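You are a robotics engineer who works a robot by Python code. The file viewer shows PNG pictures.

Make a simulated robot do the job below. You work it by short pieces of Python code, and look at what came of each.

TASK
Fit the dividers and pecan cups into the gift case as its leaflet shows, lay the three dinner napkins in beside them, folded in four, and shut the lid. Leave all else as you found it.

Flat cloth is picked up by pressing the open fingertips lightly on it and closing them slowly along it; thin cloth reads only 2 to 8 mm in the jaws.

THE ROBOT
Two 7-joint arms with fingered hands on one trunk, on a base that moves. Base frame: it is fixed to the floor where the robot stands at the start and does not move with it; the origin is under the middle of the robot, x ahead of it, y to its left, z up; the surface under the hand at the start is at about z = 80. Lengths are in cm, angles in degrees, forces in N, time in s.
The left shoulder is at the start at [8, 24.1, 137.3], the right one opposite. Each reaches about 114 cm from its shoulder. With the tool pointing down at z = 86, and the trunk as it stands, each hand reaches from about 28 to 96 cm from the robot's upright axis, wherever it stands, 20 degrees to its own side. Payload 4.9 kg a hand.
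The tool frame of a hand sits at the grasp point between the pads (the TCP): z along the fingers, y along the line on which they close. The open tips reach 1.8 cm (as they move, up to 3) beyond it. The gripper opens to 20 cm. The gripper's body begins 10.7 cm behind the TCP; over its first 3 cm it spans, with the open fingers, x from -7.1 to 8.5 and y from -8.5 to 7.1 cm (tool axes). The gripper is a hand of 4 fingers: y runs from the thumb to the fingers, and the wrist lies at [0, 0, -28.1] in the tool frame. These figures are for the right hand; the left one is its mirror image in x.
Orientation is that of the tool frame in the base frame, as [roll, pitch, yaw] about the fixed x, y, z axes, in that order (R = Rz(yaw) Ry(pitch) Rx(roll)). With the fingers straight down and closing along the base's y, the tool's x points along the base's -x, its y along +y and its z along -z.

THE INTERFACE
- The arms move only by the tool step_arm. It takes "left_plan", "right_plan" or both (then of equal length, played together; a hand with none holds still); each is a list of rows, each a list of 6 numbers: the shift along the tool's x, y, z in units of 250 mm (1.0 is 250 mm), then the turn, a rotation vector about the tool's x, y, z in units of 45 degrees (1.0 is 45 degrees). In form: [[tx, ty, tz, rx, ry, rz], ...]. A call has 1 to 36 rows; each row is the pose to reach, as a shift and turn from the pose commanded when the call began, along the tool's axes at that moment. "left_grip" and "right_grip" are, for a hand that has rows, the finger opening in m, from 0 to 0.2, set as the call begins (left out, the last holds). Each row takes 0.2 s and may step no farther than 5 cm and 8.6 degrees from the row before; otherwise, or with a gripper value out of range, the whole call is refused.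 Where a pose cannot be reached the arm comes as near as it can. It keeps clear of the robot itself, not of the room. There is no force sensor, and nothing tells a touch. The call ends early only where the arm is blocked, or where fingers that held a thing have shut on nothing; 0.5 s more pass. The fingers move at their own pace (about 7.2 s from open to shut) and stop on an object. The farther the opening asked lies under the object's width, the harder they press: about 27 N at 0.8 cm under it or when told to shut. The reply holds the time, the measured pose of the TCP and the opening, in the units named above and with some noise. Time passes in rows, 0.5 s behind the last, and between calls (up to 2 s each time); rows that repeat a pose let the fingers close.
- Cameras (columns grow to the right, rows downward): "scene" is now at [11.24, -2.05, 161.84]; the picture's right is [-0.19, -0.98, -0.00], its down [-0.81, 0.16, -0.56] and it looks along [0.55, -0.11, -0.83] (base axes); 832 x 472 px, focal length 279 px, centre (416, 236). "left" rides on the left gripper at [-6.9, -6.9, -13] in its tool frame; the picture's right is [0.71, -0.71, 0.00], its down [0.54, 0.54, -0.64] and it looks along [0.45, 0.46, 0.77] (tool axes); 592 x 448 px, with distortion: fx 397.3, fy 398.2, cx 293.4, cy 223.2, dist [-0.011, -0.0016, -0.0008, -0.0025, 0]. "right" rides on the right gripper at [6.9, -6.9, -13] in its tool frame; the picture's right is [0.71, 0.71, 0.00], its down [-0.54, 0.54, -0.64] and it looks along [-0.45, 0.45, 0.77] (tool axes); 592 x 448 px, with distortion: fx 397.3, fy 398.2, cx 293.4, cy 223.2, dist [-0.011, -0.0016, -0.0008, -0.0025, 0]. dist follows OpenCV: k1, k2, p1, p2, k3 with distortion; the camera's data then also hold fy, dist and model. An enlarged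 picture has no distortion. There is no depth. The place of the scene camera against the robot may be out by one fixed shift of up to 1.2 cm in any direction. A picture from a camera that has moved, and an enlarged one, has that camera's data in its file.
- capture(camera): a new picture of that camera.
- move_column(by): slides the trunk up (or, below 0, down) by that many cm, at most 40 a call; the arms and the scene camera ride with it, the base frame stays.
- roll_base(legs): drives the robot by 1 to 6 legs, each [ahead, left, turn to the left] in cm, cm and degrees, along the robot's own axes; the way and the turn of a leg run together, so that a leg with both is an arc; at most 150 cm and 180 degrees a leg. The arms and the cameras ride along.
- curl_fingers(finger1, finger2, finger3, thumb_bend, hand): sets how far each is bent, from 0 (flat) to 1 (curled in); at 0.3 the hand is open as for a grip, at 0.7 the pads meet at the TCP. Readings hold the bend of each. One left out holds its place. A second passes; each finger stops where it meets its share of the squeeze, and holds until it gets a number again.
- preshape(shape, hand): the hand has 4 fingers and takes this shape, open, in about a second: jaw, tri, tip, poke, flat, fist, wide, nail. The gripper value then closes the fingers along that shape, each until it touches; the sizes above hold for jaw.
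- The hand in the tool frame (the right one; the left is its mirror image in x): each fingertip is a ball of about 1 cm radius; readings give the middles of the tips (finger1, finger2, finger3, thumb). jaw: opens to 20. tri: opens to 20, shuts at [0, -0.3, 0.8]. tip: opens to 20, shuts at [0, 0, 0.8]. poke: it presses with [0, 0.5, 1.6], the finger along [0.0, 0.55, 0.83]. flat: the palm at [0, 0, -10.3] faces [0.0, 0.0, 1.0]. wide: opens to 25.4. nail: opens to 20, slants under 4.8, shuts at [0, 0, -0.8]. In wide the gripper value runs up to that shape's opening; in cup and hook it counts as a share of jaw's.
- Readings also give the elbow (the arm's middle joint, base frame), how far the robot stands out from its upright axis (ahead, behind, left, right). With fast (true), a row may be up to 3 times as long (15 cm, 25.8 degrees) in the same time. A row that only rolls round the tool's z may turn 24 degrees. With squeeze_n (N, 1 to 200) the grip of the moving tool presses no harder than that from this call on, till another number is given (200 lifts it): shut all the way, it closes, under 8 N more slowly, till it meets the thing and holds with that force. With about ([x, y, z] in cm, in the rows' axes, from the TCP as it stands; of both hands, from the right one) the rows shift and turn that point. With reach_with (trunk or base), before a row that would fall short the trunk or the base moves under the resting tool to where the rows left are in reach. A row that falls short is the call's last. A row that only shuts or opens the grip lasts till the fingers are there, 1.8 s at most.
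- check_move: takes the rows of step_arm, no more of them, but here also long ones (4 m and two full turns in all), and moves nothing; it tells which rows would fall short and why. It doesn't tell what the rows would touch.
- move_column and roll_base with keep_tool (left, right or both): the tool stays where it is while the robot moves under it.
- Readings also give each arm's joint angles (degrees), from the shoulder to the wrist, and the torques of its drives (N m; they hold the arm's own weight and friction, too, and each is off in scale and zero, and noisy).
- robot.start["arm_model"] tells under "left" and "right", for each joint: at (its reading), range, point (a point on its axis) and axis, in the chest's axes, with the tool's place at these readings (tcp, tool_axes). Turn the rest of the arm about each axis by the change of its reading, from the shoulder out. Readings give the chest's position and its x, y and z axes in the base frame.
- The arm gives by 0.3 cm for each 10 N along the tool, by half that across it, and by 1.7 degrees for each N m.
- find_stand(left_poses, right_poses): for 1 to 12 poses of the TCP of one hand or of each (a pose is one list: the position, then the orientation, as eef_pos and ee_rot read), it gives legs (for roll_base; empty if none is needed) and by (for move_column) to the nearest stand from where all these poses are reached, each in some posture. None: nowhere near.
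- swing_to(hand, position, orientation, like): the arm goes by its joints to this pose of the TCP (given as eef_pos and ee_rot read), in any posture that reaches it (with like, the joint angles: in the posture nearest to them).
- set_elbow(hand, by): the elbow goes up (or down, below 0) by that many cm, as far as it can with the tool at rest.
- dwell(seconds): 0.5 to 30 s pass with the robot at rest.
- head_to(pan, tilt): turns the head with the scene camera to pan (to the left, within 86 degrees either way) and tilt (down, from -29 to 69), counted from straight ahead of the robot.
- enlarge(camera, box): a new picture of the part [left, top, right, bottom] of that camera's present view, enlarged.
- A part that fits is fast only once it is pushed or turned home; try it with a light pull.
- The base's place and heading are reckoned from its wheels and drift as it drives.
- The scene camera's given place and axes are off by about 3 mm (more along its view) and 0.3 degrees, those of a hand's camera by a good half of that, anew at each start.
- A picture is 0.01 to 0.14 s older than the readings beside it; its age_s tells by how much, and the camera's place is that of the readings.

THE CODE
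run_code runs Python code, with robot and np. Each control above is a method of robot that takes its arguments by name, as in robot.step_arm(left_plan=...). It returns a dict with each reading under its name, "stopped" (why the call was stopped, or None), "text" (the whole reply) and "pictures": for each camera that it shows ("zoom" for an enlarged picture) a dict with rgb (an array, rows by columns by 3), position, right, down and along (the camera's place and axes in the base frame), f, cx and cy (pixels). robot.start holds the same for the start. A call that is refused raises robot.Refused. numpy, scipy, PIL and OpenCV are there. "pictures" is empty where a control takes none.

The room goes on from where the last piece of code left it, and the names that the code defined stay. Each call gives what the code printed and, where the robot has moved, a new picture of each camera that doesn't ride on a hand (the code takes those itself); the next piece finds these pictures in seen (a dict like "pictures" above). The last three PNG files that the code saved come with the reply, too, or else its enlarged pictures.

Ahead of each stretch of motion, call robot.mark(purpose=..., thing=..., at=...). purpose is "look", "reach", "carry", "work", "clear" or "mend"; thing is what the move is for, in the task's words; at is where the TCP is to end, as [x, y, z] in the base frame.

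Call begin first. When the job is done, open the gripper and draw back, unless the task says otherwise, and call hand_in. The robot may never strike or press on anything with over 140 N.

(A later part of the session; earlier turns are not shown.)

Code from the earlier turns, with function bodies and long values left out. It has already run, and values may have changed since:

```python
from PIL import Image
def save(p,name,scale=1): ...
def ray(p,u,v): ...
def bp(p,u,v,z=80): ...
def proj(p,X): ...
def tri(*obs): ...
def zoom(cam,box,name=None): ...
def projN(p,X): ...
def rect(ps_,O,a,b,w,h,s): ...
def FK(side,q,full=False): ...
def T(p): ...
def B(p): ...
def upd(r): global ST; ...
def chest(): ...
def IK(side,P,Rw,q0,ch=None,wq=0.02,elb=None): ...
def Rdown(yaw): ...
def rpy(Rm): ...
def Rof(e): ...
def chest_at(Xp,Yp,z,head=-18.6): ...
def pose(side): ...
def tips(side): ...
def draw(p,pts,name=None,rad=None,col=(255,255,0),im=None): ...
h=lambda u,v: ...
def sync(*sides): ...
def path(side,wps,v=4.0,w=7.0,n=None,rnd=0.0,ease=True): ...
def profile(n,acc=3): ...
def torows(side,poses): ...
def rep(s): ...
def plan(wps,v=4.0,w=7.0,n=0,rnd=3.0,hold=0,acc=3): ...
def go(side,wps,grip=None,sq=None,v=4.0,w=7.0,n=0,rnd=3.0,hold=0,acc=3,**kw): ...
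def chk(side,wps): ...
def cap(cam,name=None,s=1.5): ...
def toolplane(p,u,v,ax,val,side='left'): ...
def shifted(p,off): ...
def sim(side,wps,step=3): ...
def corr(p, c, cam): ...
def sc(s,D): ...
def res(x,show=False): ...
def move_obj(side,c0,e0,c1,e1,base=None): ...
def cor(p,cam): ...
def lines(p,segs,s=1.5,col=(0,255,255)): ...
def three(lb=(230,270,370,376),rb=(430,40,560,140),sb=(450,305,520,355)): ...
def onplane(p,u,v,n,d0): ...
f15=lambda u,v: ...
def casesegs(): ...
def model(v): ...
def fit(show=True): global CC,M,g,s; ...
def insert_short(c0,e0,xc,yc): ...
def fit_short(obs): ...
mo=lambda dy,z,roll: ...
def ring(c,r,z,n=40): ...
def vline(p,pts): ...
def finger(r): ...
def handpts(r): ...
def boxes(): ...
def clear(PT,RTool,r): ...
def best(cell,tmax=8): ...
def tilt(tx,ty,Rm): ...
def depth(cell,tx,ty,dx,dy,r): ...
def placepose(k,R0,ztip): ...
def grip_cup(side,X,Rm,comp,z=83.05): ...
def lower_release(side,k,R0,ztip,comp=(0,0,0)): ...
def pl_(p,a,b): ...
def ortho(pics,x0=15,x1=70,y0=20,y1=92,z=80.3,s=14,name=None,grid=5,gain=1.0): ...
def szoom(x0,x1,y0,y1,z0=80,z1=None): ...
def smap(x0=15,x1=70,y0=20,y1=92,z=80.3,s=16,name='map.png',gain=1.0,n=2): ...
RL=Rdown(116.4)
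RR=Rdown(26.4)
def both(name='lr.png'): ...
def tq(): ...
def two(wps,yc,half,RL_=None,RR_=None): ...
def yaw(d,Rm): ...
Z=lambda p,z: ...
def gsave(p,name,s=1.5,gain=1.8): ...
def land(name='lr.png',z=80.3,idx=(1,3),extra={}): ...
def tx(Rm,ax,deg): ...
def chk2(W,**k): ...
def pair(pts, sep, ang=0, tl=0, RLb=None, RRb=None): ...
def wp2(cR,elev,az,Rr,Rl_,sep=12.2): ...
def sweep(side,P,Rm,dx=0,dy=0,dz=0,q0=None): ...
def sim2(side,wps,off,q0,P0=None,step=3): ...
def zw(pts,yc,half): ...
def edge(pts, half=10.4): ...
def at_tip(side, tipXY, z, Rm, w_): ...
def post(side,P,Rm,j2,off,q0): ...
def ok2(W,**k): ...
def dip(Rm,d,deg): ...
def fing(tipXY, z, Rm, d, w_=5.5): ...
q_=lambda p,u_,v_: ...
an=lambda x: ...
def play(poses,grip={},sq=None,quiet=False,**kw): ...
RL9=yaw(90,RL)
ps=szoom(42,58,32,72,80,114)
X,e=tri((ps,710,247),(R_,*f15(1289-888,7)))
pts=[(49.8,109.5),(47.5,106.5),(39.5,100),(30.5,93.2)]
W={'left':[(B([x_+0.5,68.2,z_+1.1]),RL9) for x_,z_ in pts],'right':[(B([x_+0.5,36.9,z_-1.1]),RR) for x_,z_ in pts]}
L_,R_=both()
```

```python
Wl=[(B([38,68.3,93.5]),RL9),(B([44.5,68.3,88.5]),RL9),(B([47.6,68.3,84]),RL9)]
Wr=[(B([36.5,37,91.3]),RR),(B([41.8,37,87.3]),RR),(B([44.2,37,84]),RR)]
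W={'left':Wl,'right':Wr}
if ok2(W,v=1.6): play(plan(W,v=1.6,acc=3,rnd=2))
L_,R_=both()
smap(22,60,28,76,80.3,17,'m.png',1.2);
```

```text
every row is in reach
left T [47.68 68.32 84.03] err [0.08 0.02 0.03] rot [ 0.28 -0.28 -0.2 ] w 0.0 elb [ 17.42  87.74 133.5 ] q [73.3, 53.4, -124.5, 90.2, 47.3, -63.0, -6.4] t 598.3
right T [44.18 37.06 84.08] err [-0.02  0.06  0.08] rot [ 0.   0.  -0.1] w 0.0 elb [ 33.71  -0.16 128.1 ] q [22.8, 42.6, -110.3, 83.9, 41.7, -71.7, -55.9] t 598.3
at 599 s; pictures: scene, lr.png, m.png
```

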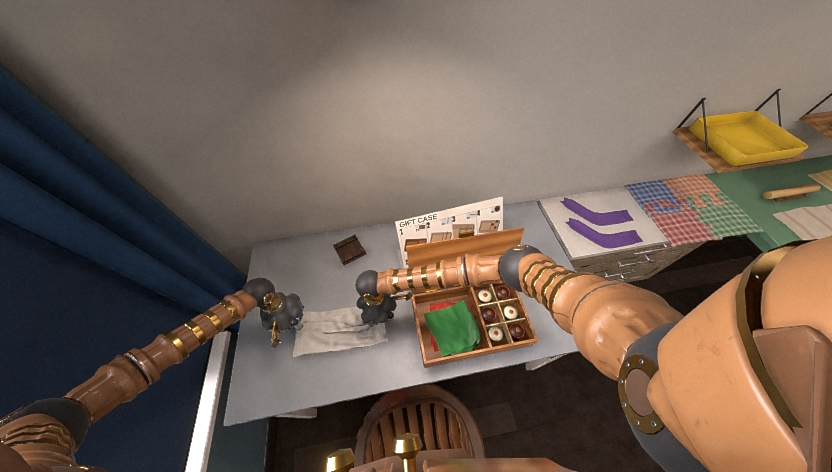

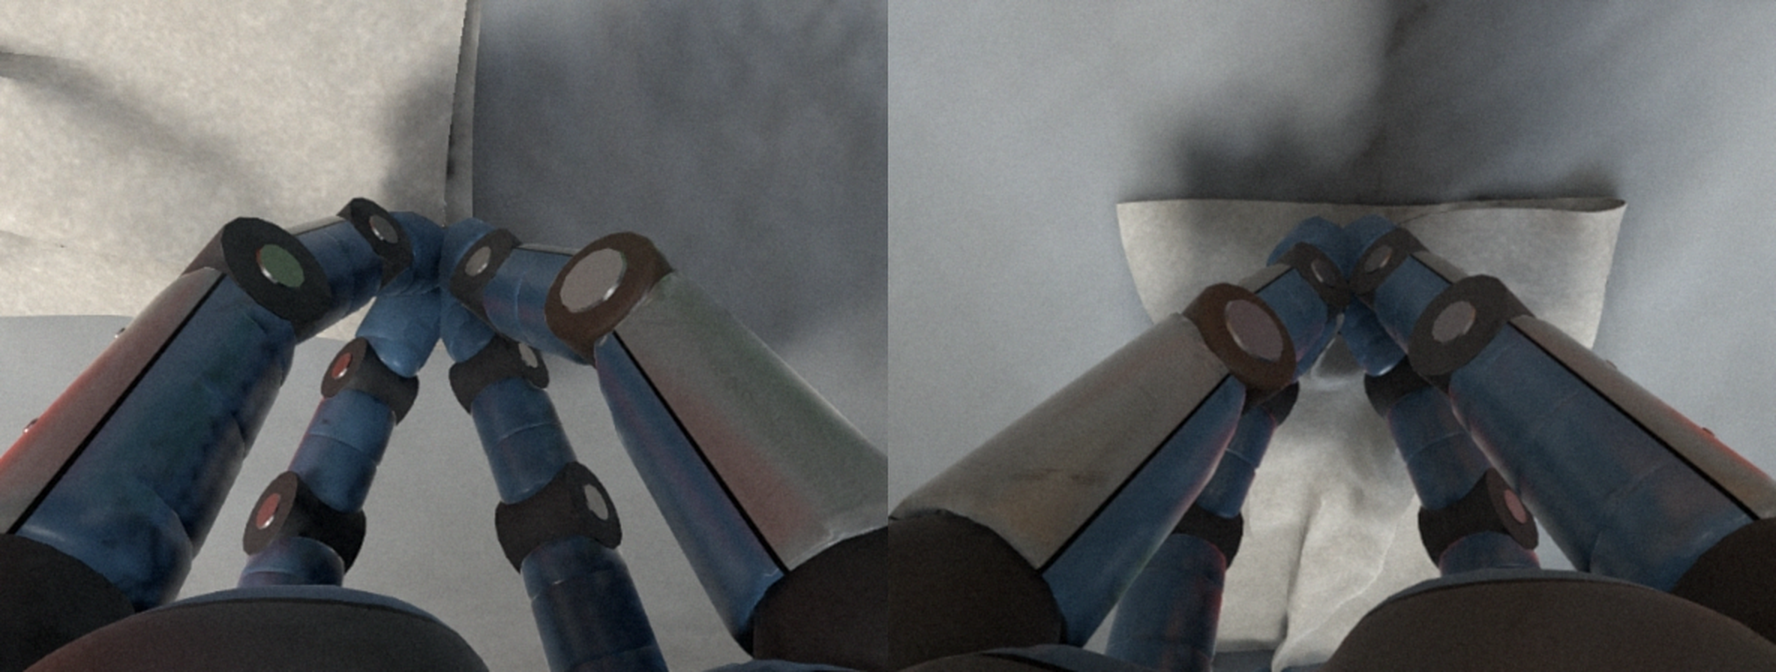

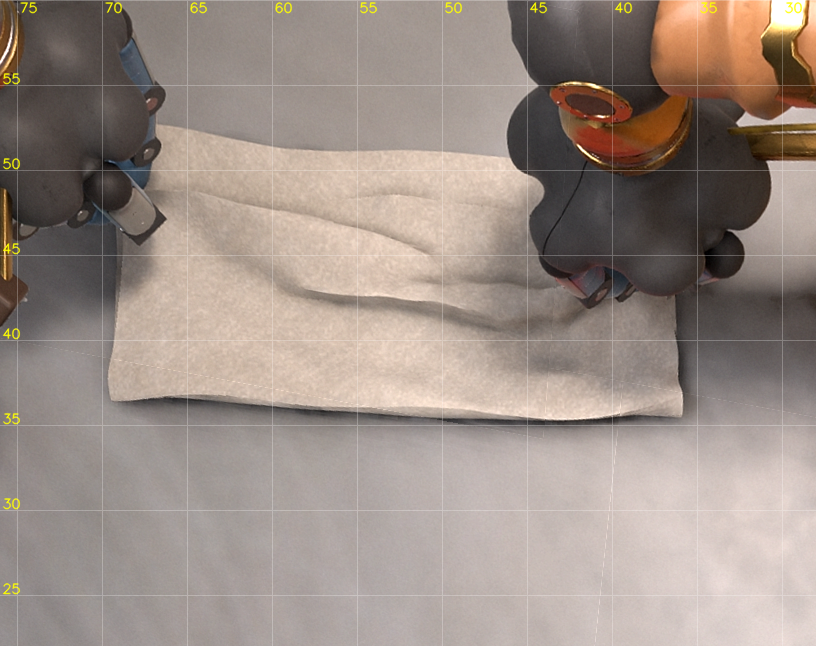

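```python
robot.mark(purpose='clear',thing='white napkin',at=list(B([50,68,88])))
play(plan({'left':[(B([47.6,68.3,82.55]),RL9)],'right':[(B([44.0,37,82.55]),RR)]},v=0.8,acc=1))
pl=[];pr=[]
for i in range(13):
    f_=min(1,(i+1)/10.7); zz=82.5+max(0,i-9)*1.0
    pl.append((B([47.6+2.0*f_,68.3+1.9*f_,zz]),RL9)); pr.append((B([44.0+2.0*f_,37-1.9*f_,zz]),RR))
play({'left':pl,'right':pr},{'left':6,'right':6})
L_,R_=both()
smap(22,60,28,76,80.3,17,'m.png',1.2);
```

```text
left T [47.7  68.38 82.56] err [0.1  0.08 0.01] rot [ 0.28 -0.28 -0.2 ] w 0.0 elb [ 17.55  87.05 132.8 ] q [72.8, 52.3, -124.6, 87.9, 46.9, -61.7, -7.2] t 599.7
right T [44.01 36.98 82.65] err [ 0.01 -0.02  0.1 ] rot [-0.   -0.14 -0.1 ] w 0.0 elb [ 33.23   0.32 127.7 ] q [22.3, 41.7, -110.4, 81.9, 41.2, -70.2, -56.4] t 599.7
left T [49.7  70.2  85.54] err [ 0.1  -0.    0.04] rot [ 0.35 -0.35 -0.2 ] w 5.94 elb [ 18.12  88.19 134.4 ] q [72.6, 54.8, -121.9, 89.1, 49.8, -63.6, -9.1] t 602.8
right T [46.   35.07 85.55] err [-0.   -0.03  0.05] rot [-0.   -0.14 -0.1 ] w 5.88 elb [ 34.03  -2.05 128.9 ] q [25.8, 44.2, -110.5, 85.8, 42.8, -72.6, -57.8] t 602.8
at 603 s; pictures: scene, lr.png, m.png
```

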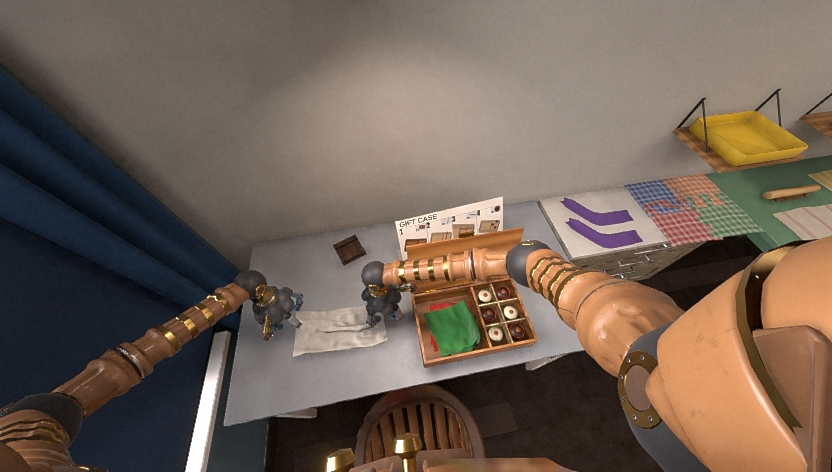

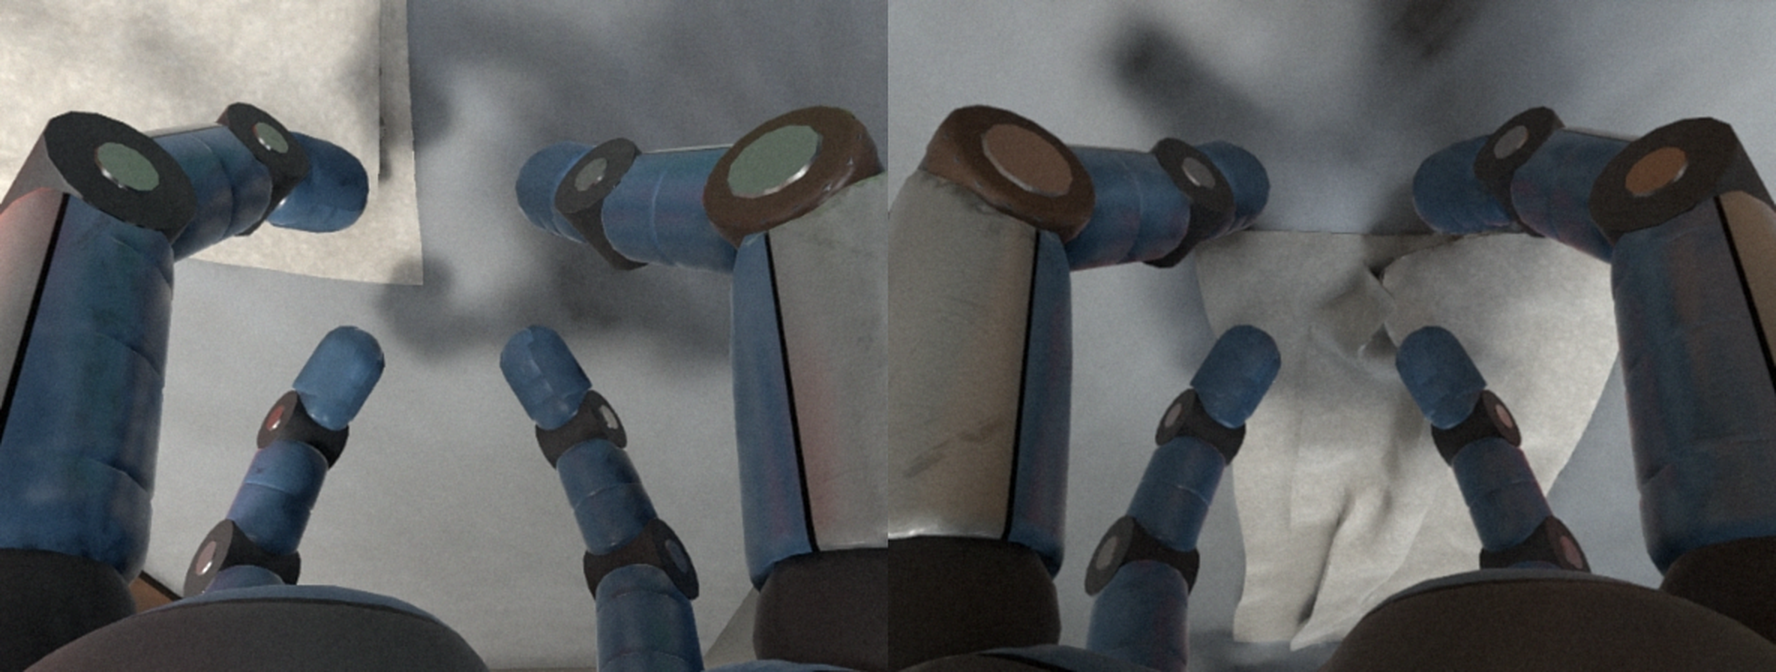

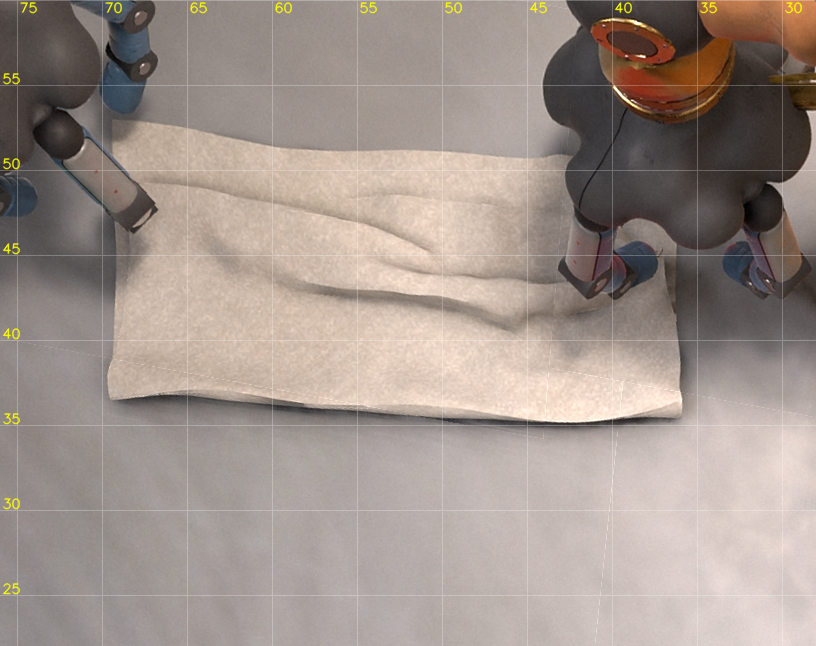

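```python
import inspect
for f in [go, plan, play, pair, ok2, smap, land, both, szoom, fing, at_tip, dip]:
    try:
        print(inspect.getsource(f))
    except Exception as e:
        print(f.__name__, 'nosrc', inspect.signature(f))
print(rep() if callable(rep) else rep)
```

```text
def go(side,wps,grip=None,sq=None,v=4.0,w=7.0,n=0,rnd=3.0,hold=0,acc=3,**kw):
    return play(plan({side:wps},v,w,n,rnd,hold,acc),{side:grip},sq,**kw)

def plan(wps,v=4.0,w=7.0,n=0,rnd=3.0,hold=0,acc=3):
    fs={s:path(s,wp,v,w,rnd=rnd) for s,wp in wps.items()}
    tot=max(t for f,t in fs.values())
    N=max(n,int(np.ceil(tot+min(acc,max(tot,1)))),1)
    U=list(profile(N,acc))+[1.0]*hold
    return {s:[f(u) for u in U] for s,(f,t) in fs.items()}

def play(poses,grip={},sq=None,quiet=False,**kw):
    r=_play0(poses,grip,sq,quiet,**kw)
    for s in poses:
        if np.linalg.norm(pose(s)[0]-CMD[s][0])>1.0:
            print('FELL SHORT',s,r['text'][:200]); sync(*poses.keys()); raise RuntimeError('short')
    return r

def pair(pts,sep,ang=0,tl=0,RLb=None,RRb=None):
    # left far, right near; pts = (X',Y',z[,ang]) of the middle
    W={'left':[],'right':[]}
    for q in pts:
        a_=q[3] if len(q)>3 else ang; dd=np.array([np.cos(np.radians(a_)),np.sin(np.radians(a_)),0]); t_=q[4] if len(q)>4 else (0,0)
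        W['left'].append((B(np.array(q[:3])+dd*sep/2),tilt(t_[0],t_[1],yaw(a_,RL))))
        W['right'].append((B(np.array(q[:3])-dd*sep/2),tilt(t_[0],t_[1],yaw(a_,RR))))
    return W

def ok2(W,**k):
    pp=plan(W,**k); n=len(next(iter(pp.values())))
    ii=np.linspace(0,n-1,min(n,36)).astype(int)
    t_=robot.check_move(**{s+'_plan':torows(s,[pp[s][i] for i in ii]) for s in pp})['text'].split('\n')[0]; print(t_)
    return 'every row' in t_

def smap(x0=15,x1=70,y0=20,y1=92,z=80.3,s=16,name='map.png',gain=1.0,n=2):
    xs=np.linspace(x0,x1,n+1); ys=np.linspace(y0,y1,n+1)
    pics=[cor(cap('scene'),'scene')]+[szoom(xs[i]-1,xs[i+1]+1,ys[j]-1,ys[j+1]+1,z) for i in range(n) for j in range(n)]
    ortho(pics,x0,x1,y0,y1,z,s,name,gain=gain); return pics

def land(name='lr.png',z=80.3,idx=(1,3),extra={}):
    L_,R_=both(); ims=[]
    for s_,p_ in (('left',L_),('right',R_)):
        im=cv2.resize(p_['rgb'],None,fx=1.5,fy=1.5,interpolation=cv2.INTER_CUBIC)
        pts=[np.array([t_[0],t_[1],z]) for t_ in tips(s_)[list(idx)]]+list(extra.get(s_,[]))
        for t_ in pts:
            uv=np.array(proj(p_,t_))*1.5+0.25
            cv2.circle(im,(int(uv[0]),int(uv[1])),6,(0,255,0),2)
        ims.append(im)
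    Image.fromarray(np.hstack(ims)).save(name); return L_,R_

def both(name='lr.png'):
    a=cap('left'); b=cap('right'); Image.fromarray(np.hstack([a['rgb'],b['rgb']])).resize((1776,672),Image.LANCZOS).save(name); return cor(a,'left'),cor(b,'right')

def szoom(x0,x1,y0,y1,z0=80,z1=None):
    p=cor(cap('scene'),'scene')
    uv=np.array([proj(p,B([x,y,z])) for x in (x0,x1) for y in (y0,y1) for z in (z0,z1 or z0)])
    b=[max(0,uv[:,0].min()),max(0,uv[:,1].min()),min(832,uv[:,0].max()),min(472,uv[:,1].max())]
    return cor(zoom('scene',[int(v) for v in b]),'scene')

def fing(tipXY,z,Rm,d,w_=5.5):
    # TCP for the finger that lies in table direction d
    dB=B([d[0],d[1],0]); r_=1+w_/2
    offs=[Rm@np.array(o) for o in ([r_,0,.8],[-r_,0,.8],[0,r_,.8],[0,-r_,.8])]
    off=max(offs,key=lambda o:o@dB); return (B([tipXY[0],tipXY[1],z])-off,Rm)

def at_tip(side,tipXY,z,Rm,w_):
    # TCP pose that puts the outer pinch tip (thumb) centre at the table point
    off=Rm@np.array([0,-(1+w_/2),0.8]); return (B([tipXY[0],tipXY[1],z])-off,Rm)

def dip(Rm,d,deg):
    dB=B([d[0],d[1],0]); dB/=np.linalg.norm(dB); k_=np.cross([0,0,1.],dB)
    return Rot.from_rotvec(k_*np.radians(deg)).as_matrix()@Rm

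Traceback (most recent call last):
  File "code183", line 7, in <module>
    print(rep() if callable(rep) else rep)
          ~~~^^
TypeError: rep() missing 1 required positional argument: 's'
at 603 s; pictures: none, as the robot has not moved
```

```python
rep('left'); rep('right')
smap(20,65,25,80,80.3,18,'map.png')
L_,R_=both()
```

```text
left T [49.7  70.2  85.54] err [ 0.1  -0.    0.04] rot [ 0.35 -0.35 -0.2 ] w 5.94 elb [ 18.12  88.19 134.4 ] q [72.6, 54.8, -121.9, 89.1, 49.8, -63.6, -9.1] t 602.8
right T [46.   35.07 85.55] err [-0.   -0.03  0.05] rot [-0.   -0.14 -0.1 ] w 5.88 elb [ 34.03  -2.05 128.9 ] q [25.8, 44.2, -110.5, 85.8, 42.8, -72.6, -57.8] t 602.8
at 603 s; pictures: map.png, lr.png
```

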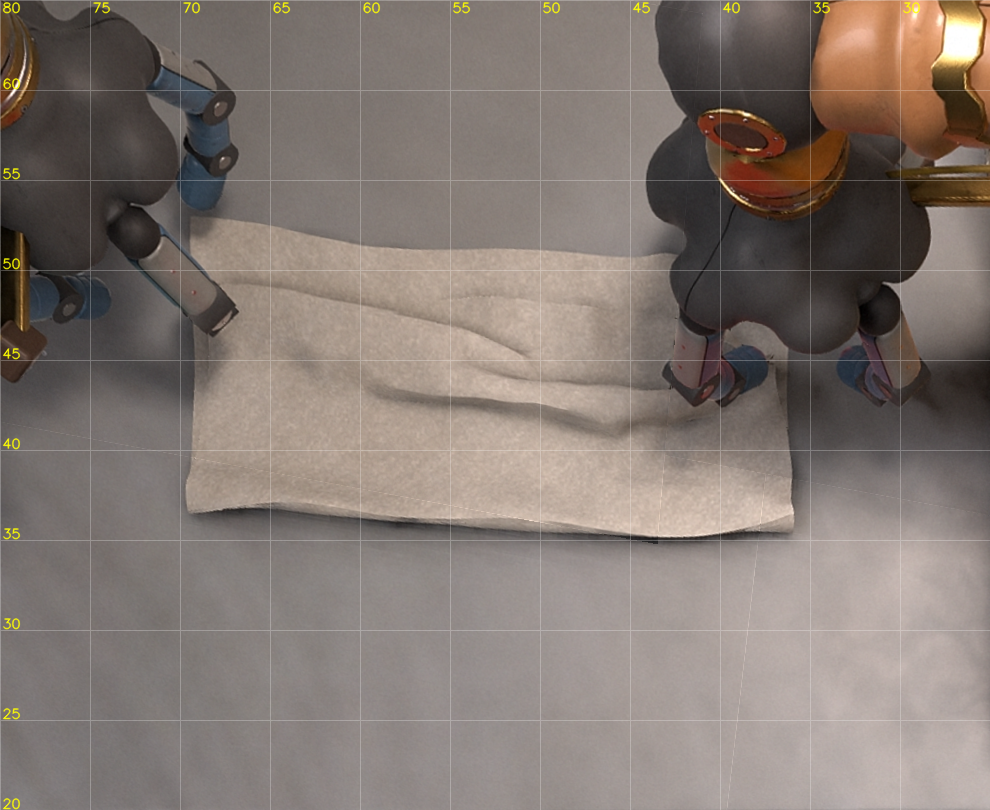

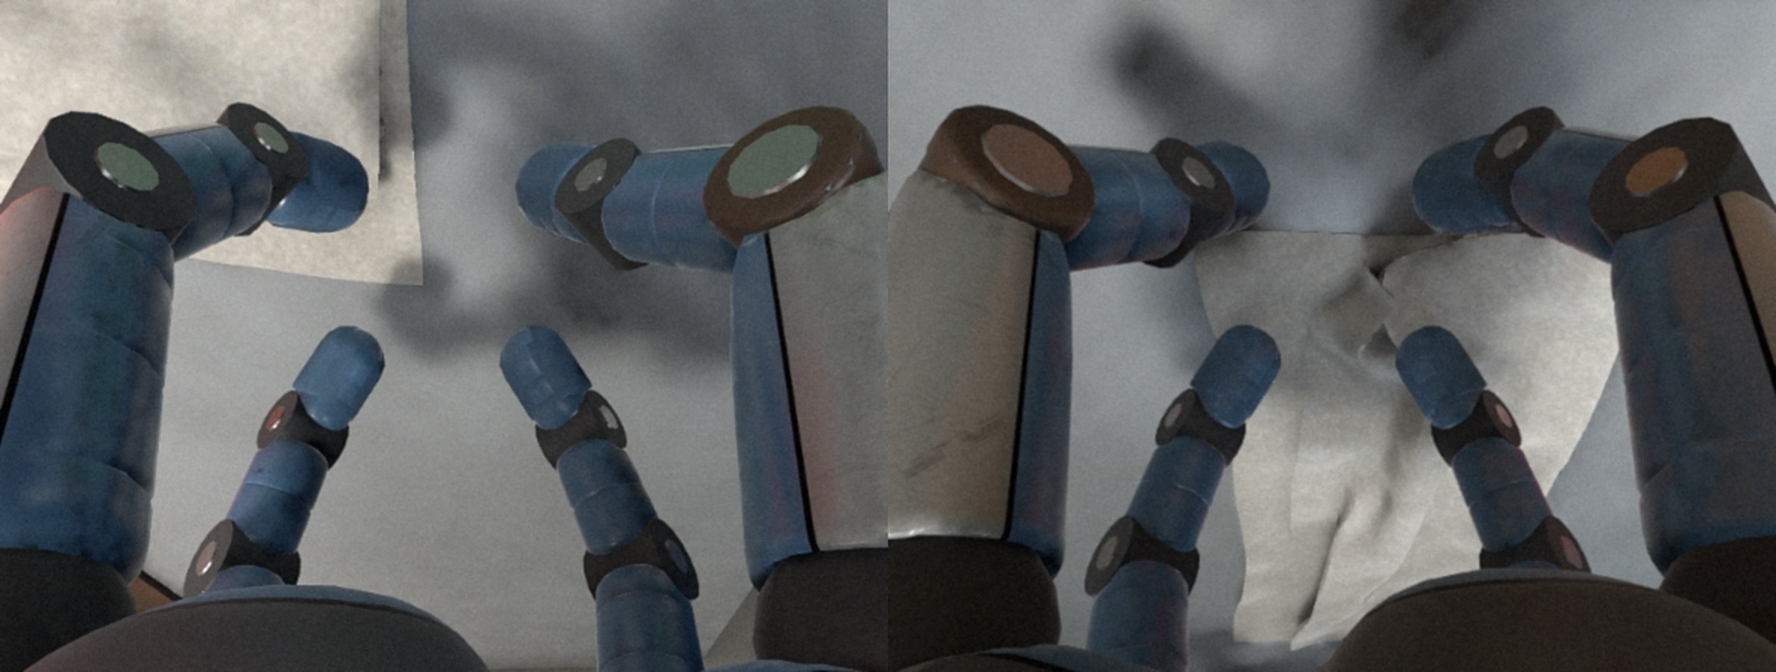

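```python
z1=zoom('right',[180,130,430,320]); z2=zoom('right',[200,280,420,448]); z3=szoom(40,54,42,71,80,81)
Image.fromarray(z1['rgb']).save('a.png'); Image.fromarray(z2['rgb']).save('b.png'); 
im=z3['rgb'].astype(float); im=np.clip((im-100)*2.2+100,0,255).astype(np.uint8); Image.fromarray(im).save('c.png')
z1=cor(z1,'right'); z2=cor(z2,'right')
print(z1['rgb'].shape,z2['rgb'].shape,z3['rgb'].shape)
```

```text
(450, 592, 3) (450, 592, 3) (472, 832, 3)
at 603 s; pictures: a.png, b.png, c.png
```

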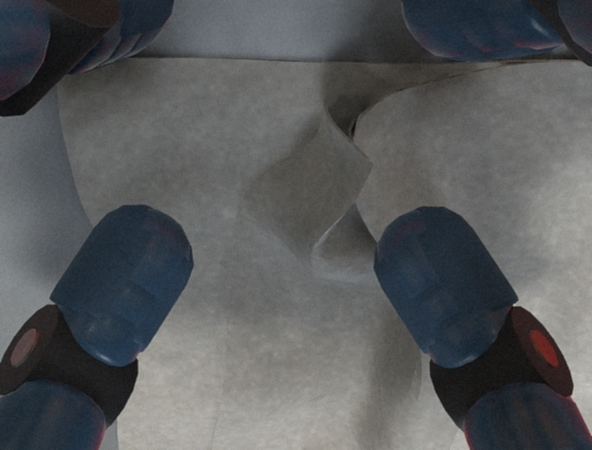

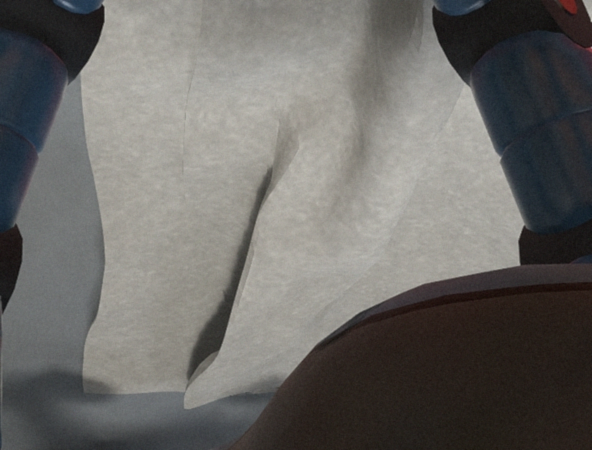

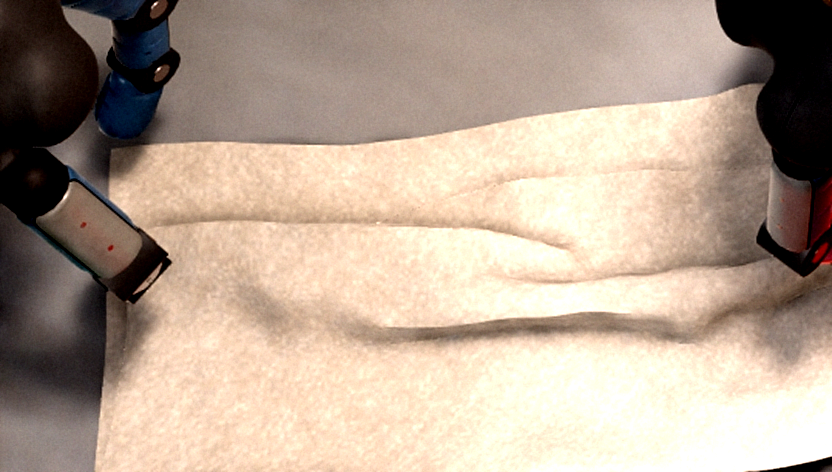

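```python
z4=zoom('left',[170,0,330,200]); Image.fromarray(z4['rgb']).save('a.png'); z4=cor(z4,'left')
z5=zoom('right',[230,380,330,448]); Image.fromarray(z5['rgb']).save('b.png'); z5=cor(z5,'right')
z6=szoom(40,54,32,46,80,82); Image.fromarray(z6['rgb']).save('c.png')
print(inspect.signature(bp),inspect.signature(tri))
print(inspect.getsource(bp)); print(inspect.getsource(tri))
for nm,uv in dict(tip=(371,165),a=(325,105),b=(312,250),c=(355,205),d=(245,200),e=(375,280),f=(355,130)).items():
    print(nm,[np.round(T(bp(z1,*uv,z)),1) for z in (80.3,81.3,82.3)])
print(T(z1['position']),T(z4['position']))
```

```text
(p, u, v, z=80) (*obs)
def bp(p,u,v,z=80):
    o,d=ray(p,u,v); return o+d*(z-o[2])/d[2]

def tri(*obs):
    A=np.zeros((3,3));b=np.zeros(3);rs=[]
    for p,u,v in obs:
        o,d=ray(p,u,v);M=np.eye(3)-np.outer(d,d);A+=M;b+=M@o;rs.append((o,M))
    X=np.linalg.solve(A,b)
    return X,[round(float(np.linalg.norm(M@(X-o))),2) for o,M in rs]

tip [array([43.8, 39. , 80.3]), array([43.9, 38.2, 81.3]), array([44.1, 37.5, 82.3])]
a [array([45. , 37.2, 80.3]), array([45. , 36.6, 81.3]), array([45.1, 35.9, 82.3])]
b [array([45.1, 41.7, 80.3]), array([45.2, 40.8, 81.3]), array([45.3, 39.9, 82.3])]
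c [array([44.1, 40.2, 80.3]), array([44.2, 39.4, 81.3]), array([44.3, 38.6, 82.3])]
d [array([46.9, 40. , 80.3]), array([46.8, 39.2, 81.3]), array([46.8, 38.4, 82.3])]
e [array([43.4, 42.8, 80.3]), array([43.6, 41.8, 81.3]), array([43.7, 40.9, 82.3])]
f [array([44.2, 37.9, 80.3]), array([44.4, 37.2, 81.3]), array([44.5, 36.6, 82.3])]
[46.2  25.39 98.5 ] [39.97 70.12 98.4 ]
at 603 s; pictures: a.png, b.png, c.png
```

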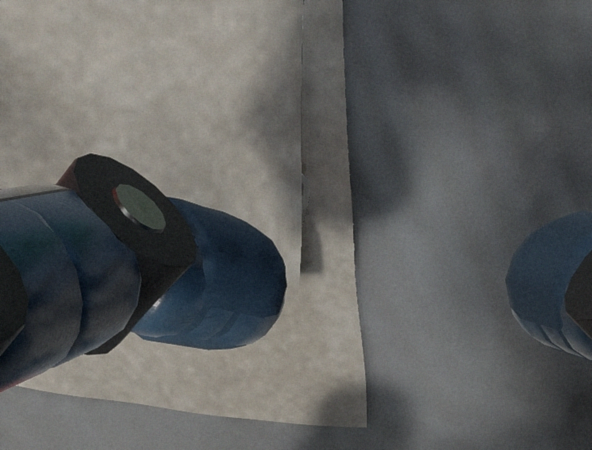

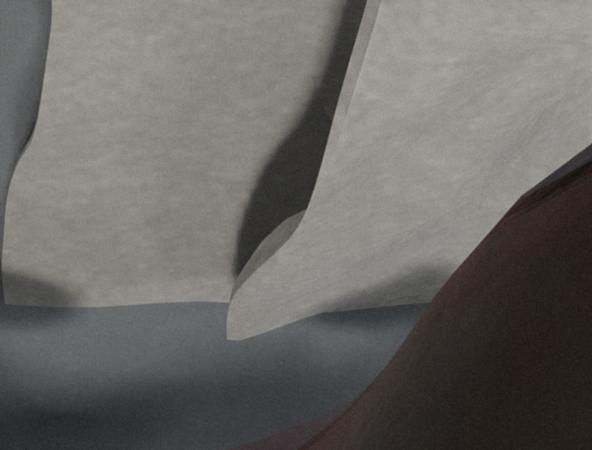

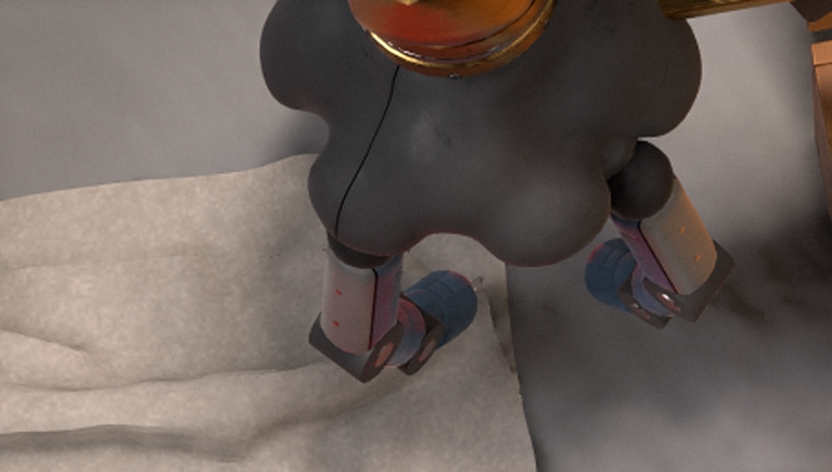

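```python
X,e=tri((z4,301,277),(z5,229,339)); print('left corner',np.round(T(X),2),e)
for uv in [(229,339),(232,295),(305,215),(365,10),(330,312),(240,250)]:
    print(uv,[np.round(T(bp(z5,*uv,z)),1) for z in (80.3,81.3,82.3)])
for uv in [(301,277),(322,272),(302,100),(366,427),(346,100)]:
    print('L',uv,[np.round(T(bp(z4,*uv,z)),1) for z in (80.3,81.3,82.3)])
X,e=tri((z1,325,105),(z6,480,280)); print('tuft a',np.round(T(X),2),e)
print(np.round([T(t) for t in tips('left')],2)); print(np.round([T(t) for t in tips('right')],2))
```

```text
left corner [48.69 68.27 81.09] [0.2, 0.2]
(229, 339) [array([49. , 70.5, 80.3]), array([48.9, 68. , 81.3]), array([48.7, 65.5, 82.3])]
(232, 295) [array([48.9, 68.6, 80.3]), array([48.7, 66.2, 81.3]), array([48.6, 63.9, 82.3])]
(305, 215) [array([47.5, 65.5, 80.3]), array([47.4, 63.3, 81.3]), array([47.4, 61.1, 82.3])]
(365, 10) [array([46.5, 58.7, 80.3]), array([46.4, 56.9, 81.3]), array([46.4, 55.1, 82.3])]
(330, 312) [array([47.1, 69.3, 80.3]), array([47.1, 66.9, 81.3]), array([47. , 64.5, 82.3])]
(240, 250) [array([48.7, 66.8, 80.3]), array([48.5, 64.5, 81.3]), array([48.4, 62.3, 82.3])]
L (301, 277) [array([48.9, 68.2, 80.3]), array([48.4, 68.3, 81.3]), array([47.9, 68.4, 82.3])]
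L (322, 272) [array([48.7, 68.6, 80.3]), array([48.3, 68.7, 81.3]), array([47.8, 68.8, 82.3])]
L (302, 100) [array([45.2, 68.4, 80.3]), array([44.9, 68.5, 81.3]), array([44.6, 68.6, 82.3])]
L (366, 427) [array([52.9, 69.5, 80.3]), array([52.2, 69.5, 81.3]), array([51.5, 69.6, 82.3])]
L (346, 100) [array([45.2, 69.3, 80.3]), array([44.9, 69.3, 81.3]), array([44.6, 69.4, 82.3])]
tuft a [45.05 37.08 80.62] [0.07, 0.07]
[[46.83 67.45 84.69]
 [52.43 67.38 84.72]
 [52.41 72.96 84.77]
 [46.97 73.03 84.74]]
[[43.26 32.34 84.77]
 [43.23 37.98 84.8 ]
 [48.88 37.83 84.73]
 [48.79 32.23 84.81]]
at 603 s; pictures: none, as the robot has not moved
```

```python
W={'left':[(B([50.5,63,86.0]),yaw(15,RL)),(B([49.6,52.7,83.8]),RL)],
   'right':[(B([36.5,42,86.0]),RR),(B([34.35,52.7,83.8]),RR)]}
print(ok2(W,v=3.0,w=7.0))
pp=plan(W,v=3.0,w=7.0); print(len(pp['left']))
for a,b in zip(pp['left'],pp['right']):
    print(np.round(T(a[0]),1),np.round(T(b[0]),1),round(float(np.linalg.norm(a[0]-b[0])),1), np.round(T(a[0]+a[1]@np.array([-6.9,-6.9,-13])),1))
```

```text
every row is in reach
True
18
[49.6 70.1 85.5] [45.8 35.2 85.5] 35.1 [39.9 70.3 98.5]
[49.7 69.8 85.5] [45.2 35.7 85.5] 34.4 [39.9 70.5 98.5]
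[49.7 69.2 85.6] [44.2 36.4 85.6] 33.3 [40.1 70.9 98.6]
[49.8 68.6 85.6] [42.9 37.3 85.7] 32.0 [40.4 71.4 98.6]
[49.9 68.  85.7] [41.7 38.2 85.7] 30.8 [40.9 71.8 98.7]
[50.  67.3 85.7] [40.5 39.2 85.8] 29.7 [41.5 72.2 98.7]
[50.  66.7 85.7] [39.3 40.1 85.8] 28.7 [42.2 72.5 98.7]
[50.1 66.1 85.8] [38.3 41.1 85.8] 27.6 [43.  72.7 98.8]
[50.2 65.4 85.8] [37.4 42.2 85.7] 26.5 [43.9 72.9 98.8]
[50.3 64.8 85.9] [36.7 43.4 85.6] 25.3 [44.9 72.9 98.9]
[50.4 64.1 85.9] [36.2 44.7 85.4] 24.0 [45.9 72.8 98.9]
[50.4 63.2 85.9] [35.7 46.1 85.1] 22.5 [47.  72.4 98.9]
[50.3 61.7 85.7] [35.4 47.6 84.8] 20.6 [48.  71.2 98.7]
[50.2 59.5 85.2] [35.1 49.  84.6] 18.4 [48.5 69.1 98.2]
[50.  56.8 84.7] [34.8 50.5 84.3] 16.4 [48.9 66.6 97.7]
[49.8 54.5 84.2] [34.5 51.7 84. ] 15.5 [49.3 64.3 97.2]
[49.6 53.2 83.9] [34.4 52.5 83.9] 15.3 [49.5 62.9 96.9]
[49.6 52.7 83.8] [34.3 52.7 83.8] 15.3 [49.6 62.5 96.8]
at 603 s; pictures: scene
```

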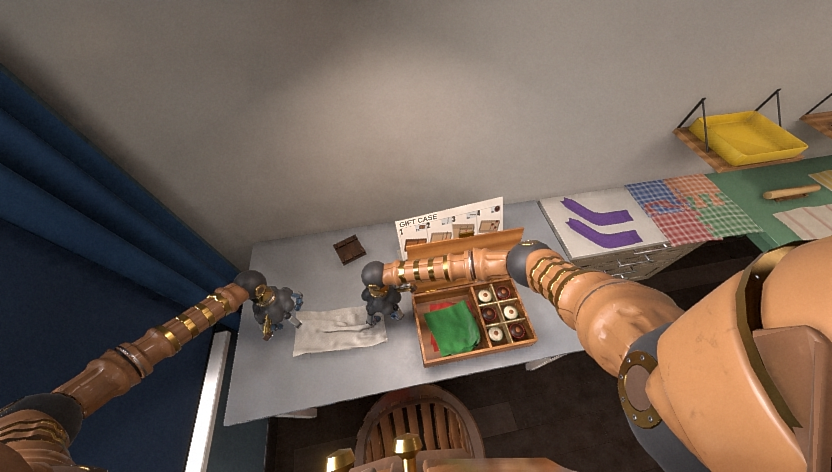

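```python
robot.mark(purpose='reach',thing='white napkin',at=[float(v) for v in B([49.6,52.7,82.0])])
W={'left':[(B([51.0,61,86.0]),RL),(B([49.8,52.7,83.8]),RL)],
   'right':[(B([35.5,43,86.0]),RR),(B([34.35,52.7,83.8]),RR)]}
pp=plan(W,v=3.0,w=7.5)
r=play(pp,{'left':6.5,'right':8.0},sq=14)
rep('left');rep('right')
L_,R_=land(idx=(0,1,2,3))
print(np.round([T(t) for t in tips('left')],2)); print(np.round([T(t) for t in tips('right')],2))
z6=szoom(28,60,34,72,80,90); Image.fromarray(z6['rgb']).save('c.png')
```

```text
left T [49.88 52.82 83.74] err [ 0.08  0.12 -0.06] rot [-0.07 -0.07 -0.1 ] w 6.36 elb [ 31.9   80.79 137.  ] q [47.1, 59.4, -129.3, 89.0, 52.7, -56.3, -71.0] t 606.9
right T [34.38 52.67 83.83] err [ 0.03 -0.03  0.03] rot [-0.07 -0.07 -0.1 ] w 7.86 elb [ 31.52  13.56 126.2 ] q [-3.9, 37.4, -96.3, 75.2, 38.5, -74.4, -44.4] t 606.9
left T [49.88 52.82 83.74] err [ 0.08  0.12 -0.06] rot [-0.07 -0.07 -0.1 ] w 6.36 elb [ 31.9   80.79 137.  ] q [47.1, 59.4, -129.3, 89.0, 52.7, -56.3, -71.0] t 606.9
right T [34.38 52.67 83.83] err [ 0.03 -0.03  0.03] rot [-0.07 -0.07 -0.1 ] w 7.86 elb [ 31.52  13.56 126.2 ] q [-3.9, 37.4, -96.3, 75.2, 38.5, -74.4, -44.4] t 606.9
[[46.94 55.8  82.89]
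 [46.9  49.82 82.95]
 [52.91 49.88 82.91]
 [52.78 55.77 82.89]]
[[30.82 49.14 83.02]
 [30.94 56.19 82.98]
 [37.93 56.19 83.04]
 [37.91 49.06 83.12]]
at 607 s; pictures: scene, lr.png, c.png
```

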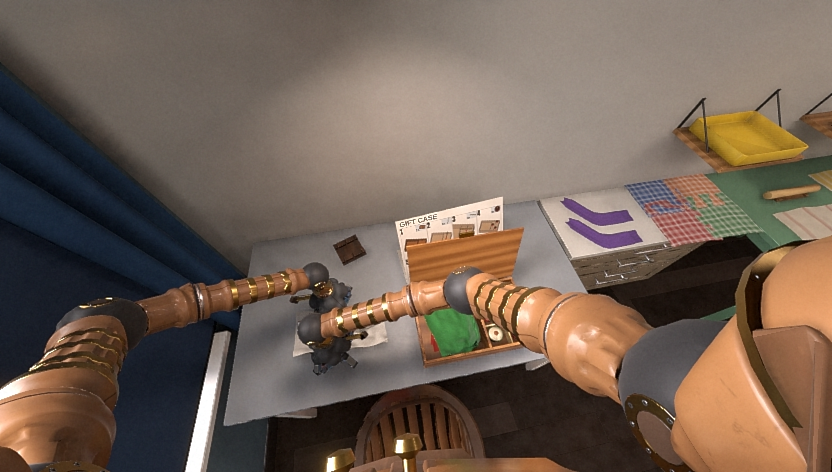

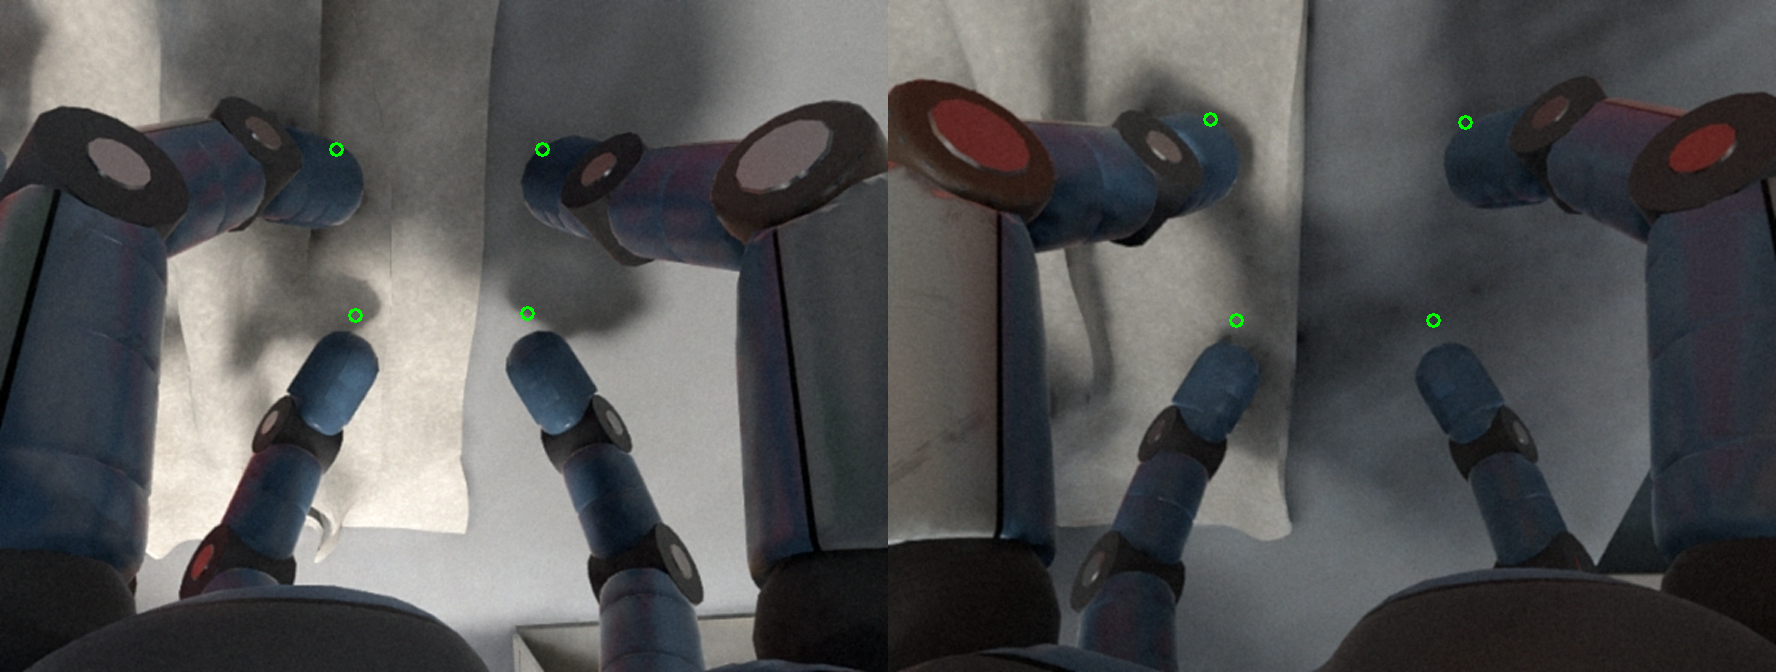

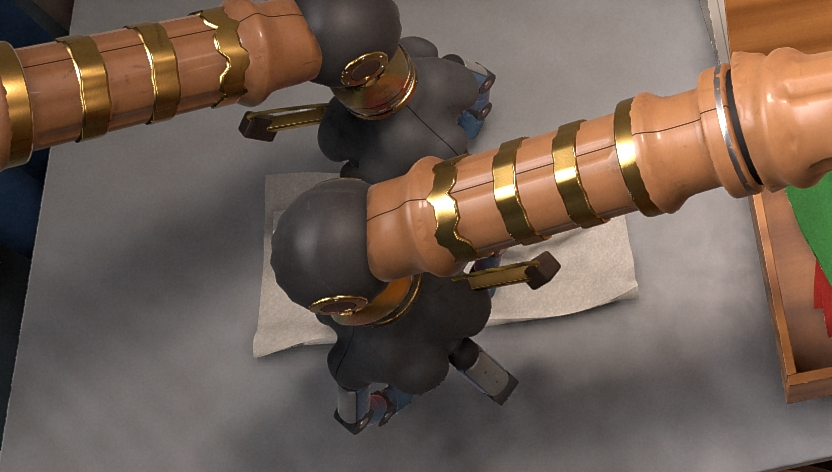

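```python
robot.mark(purpose='work',thing='white napkin',at=[float(v) for v in B([52.5,52.7,81.9])])
W={'left':[(B([49.7,52.65,81.92]),RL)],'right':[(B([34.35,52.7,81.72]),RR)]}
r=play(plan(W,v=0.6,n=5),{})
r=go('left',[(B([52.5,52.65,81.92]),RL)],v=0.45)
L_,R_=land(idx=(0,1,2,3))
print(np.round([T(t) for t in tips('left')],2)); print(np.round([T(t) for t in tips('right')],2))
z6=szoom(28,60,34,72,80,90); Image.fromarray(z6['rgb']).save('c.png')
```

```text
left T [49.75 52.69 81.99] err [0.05 0.04 0.07] rot [-0.07 -0.07 -0.1 ] w 6.36 elb [ 31.77  79.91 136.  ] q [46.4, 57.8, -129.5, 86.1, 52.5, -54.9, -71.9] t 608.7
right T [34.37 52.75 82.  ] err [0.02 0.05 0.28] rot [ 0.07 -0.21 -0.1 ] w 7.89 elb [ 31.27  14.32 126.2 ] q [-5.7, 37.3, -96.5, 71.8, 39.0, -71.5, -44.7] t 608.7
left T [52.45 52.69 82.02] err [-0.05  0.04  0.1 ] rot [ 0.07  0.07 -0.2 ] w 6.39 elb [ 32.91  78.71 136.1 ] q [43.9, 57.8, -127.1, 82.1, 55.6, -54.7, -75.2] t 611.2
[[49.51 55.68 81.19]
 [49.47 49.71 81.23]
 [55.48 49.75 81.17]
 [55.36 55.64 81.17]]
[[30.85 49.32 81.19]
 [30.95 56.26 81.16]
 [37.98 56.3  81.25]
 [37.91 49.2  81.16]]
at 611 s; pictures: scene, lr.png, c.png
```

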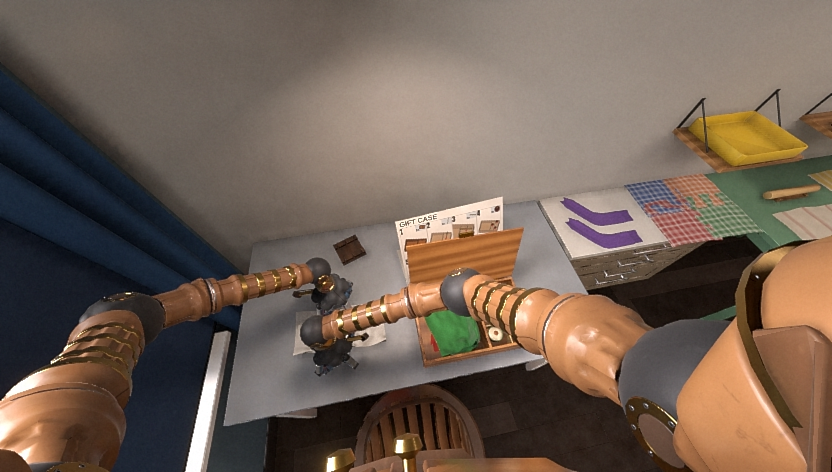

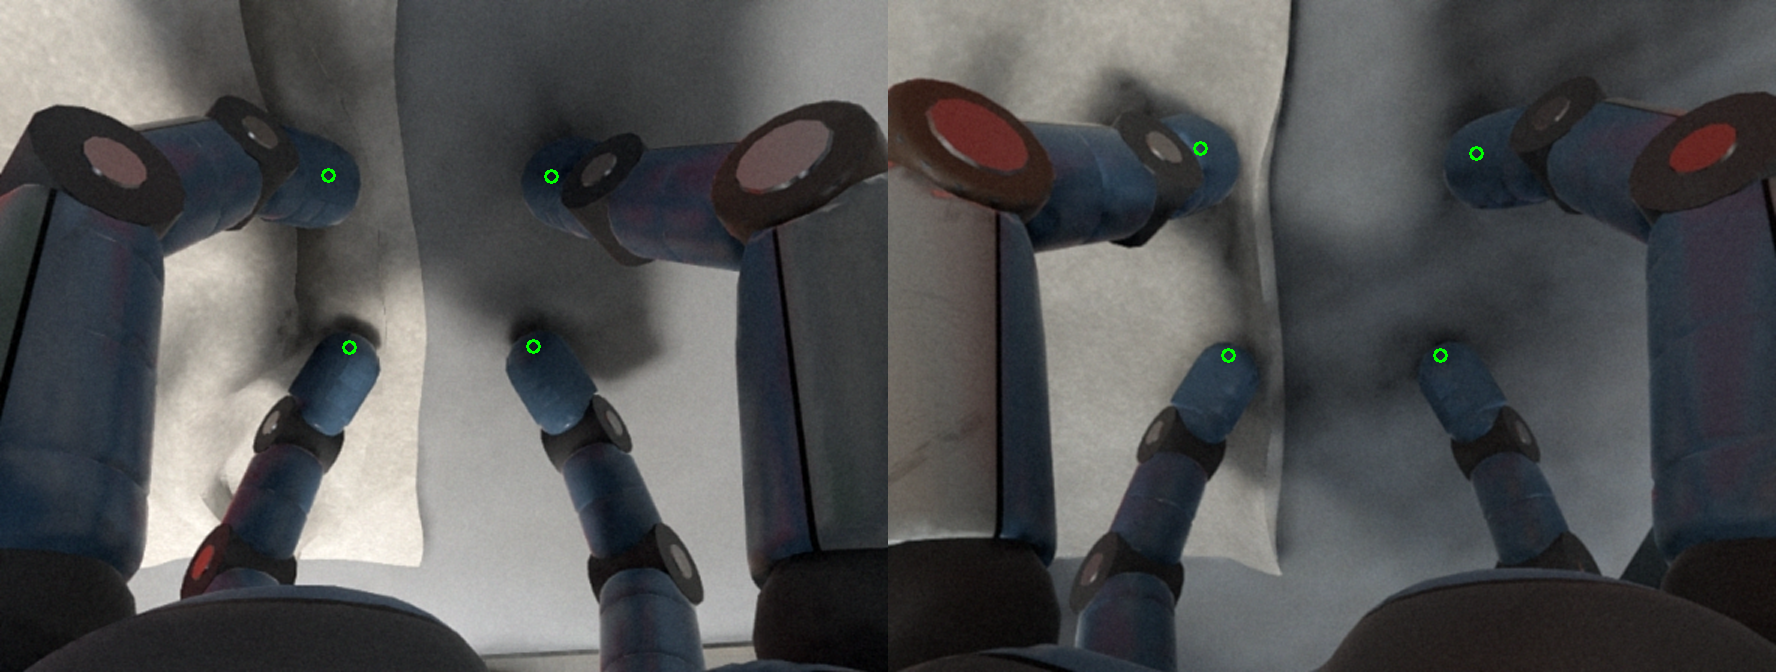

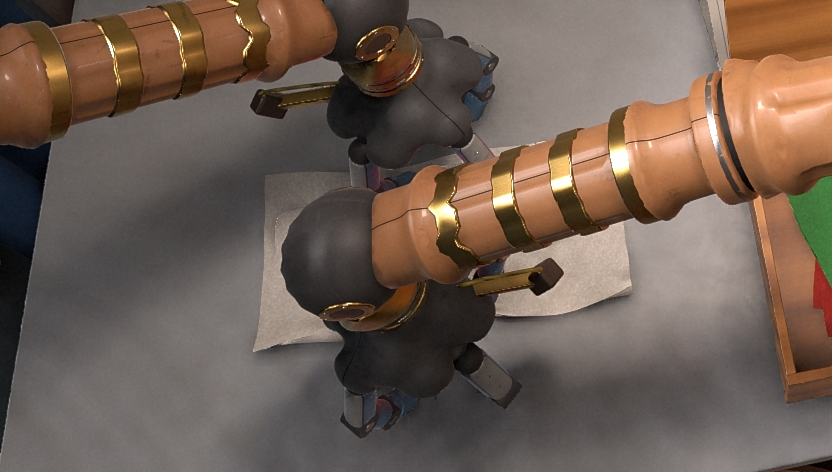

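```python
r=go('left',[(B([53.8,52.65,81.92]),RL)],v=0.45)
L_,R_=land(idx=(0,1,2,3))
print(np.round([T(t) for t in tips('left')],2)); print(np.round([T(t) for t in tips('right')],2))
z4=zoom('left',[110,0,330,240]); Image.fromarray(z4['rgb']).save('a.png'); z4=cor(z4,'left')
z5=zoom('left',[100,220,330,400]); Image.fromarray(z5['rgb']).save('b.png'); z5=cor(z5,'left')
```

```text
left T [53.8  52.7  82.02] err [0.   0.05 0.1 ] rot [ 0.07 -0.07 -0.2 ] w 6.39 elb [ 33.42  78.14 136.1 ] q [42.7, 57.7, -126.0, 80.1, 56.9, -54.5, -76.8] t 612.9
[[50.86 55.69 81.18]
 [50.82 49.72 81.22]
 [56.82 49.76 81.18]
 [56.71 55.65 81.18]]
[[30.81 49.17 81.17]
 [30.87 56.21 81.23]
 [38.02 56.28 81.26]
 [37.96 49.28 81.18]]
at 613 s; pictures: scene, lr.png, a.png, b.png
```

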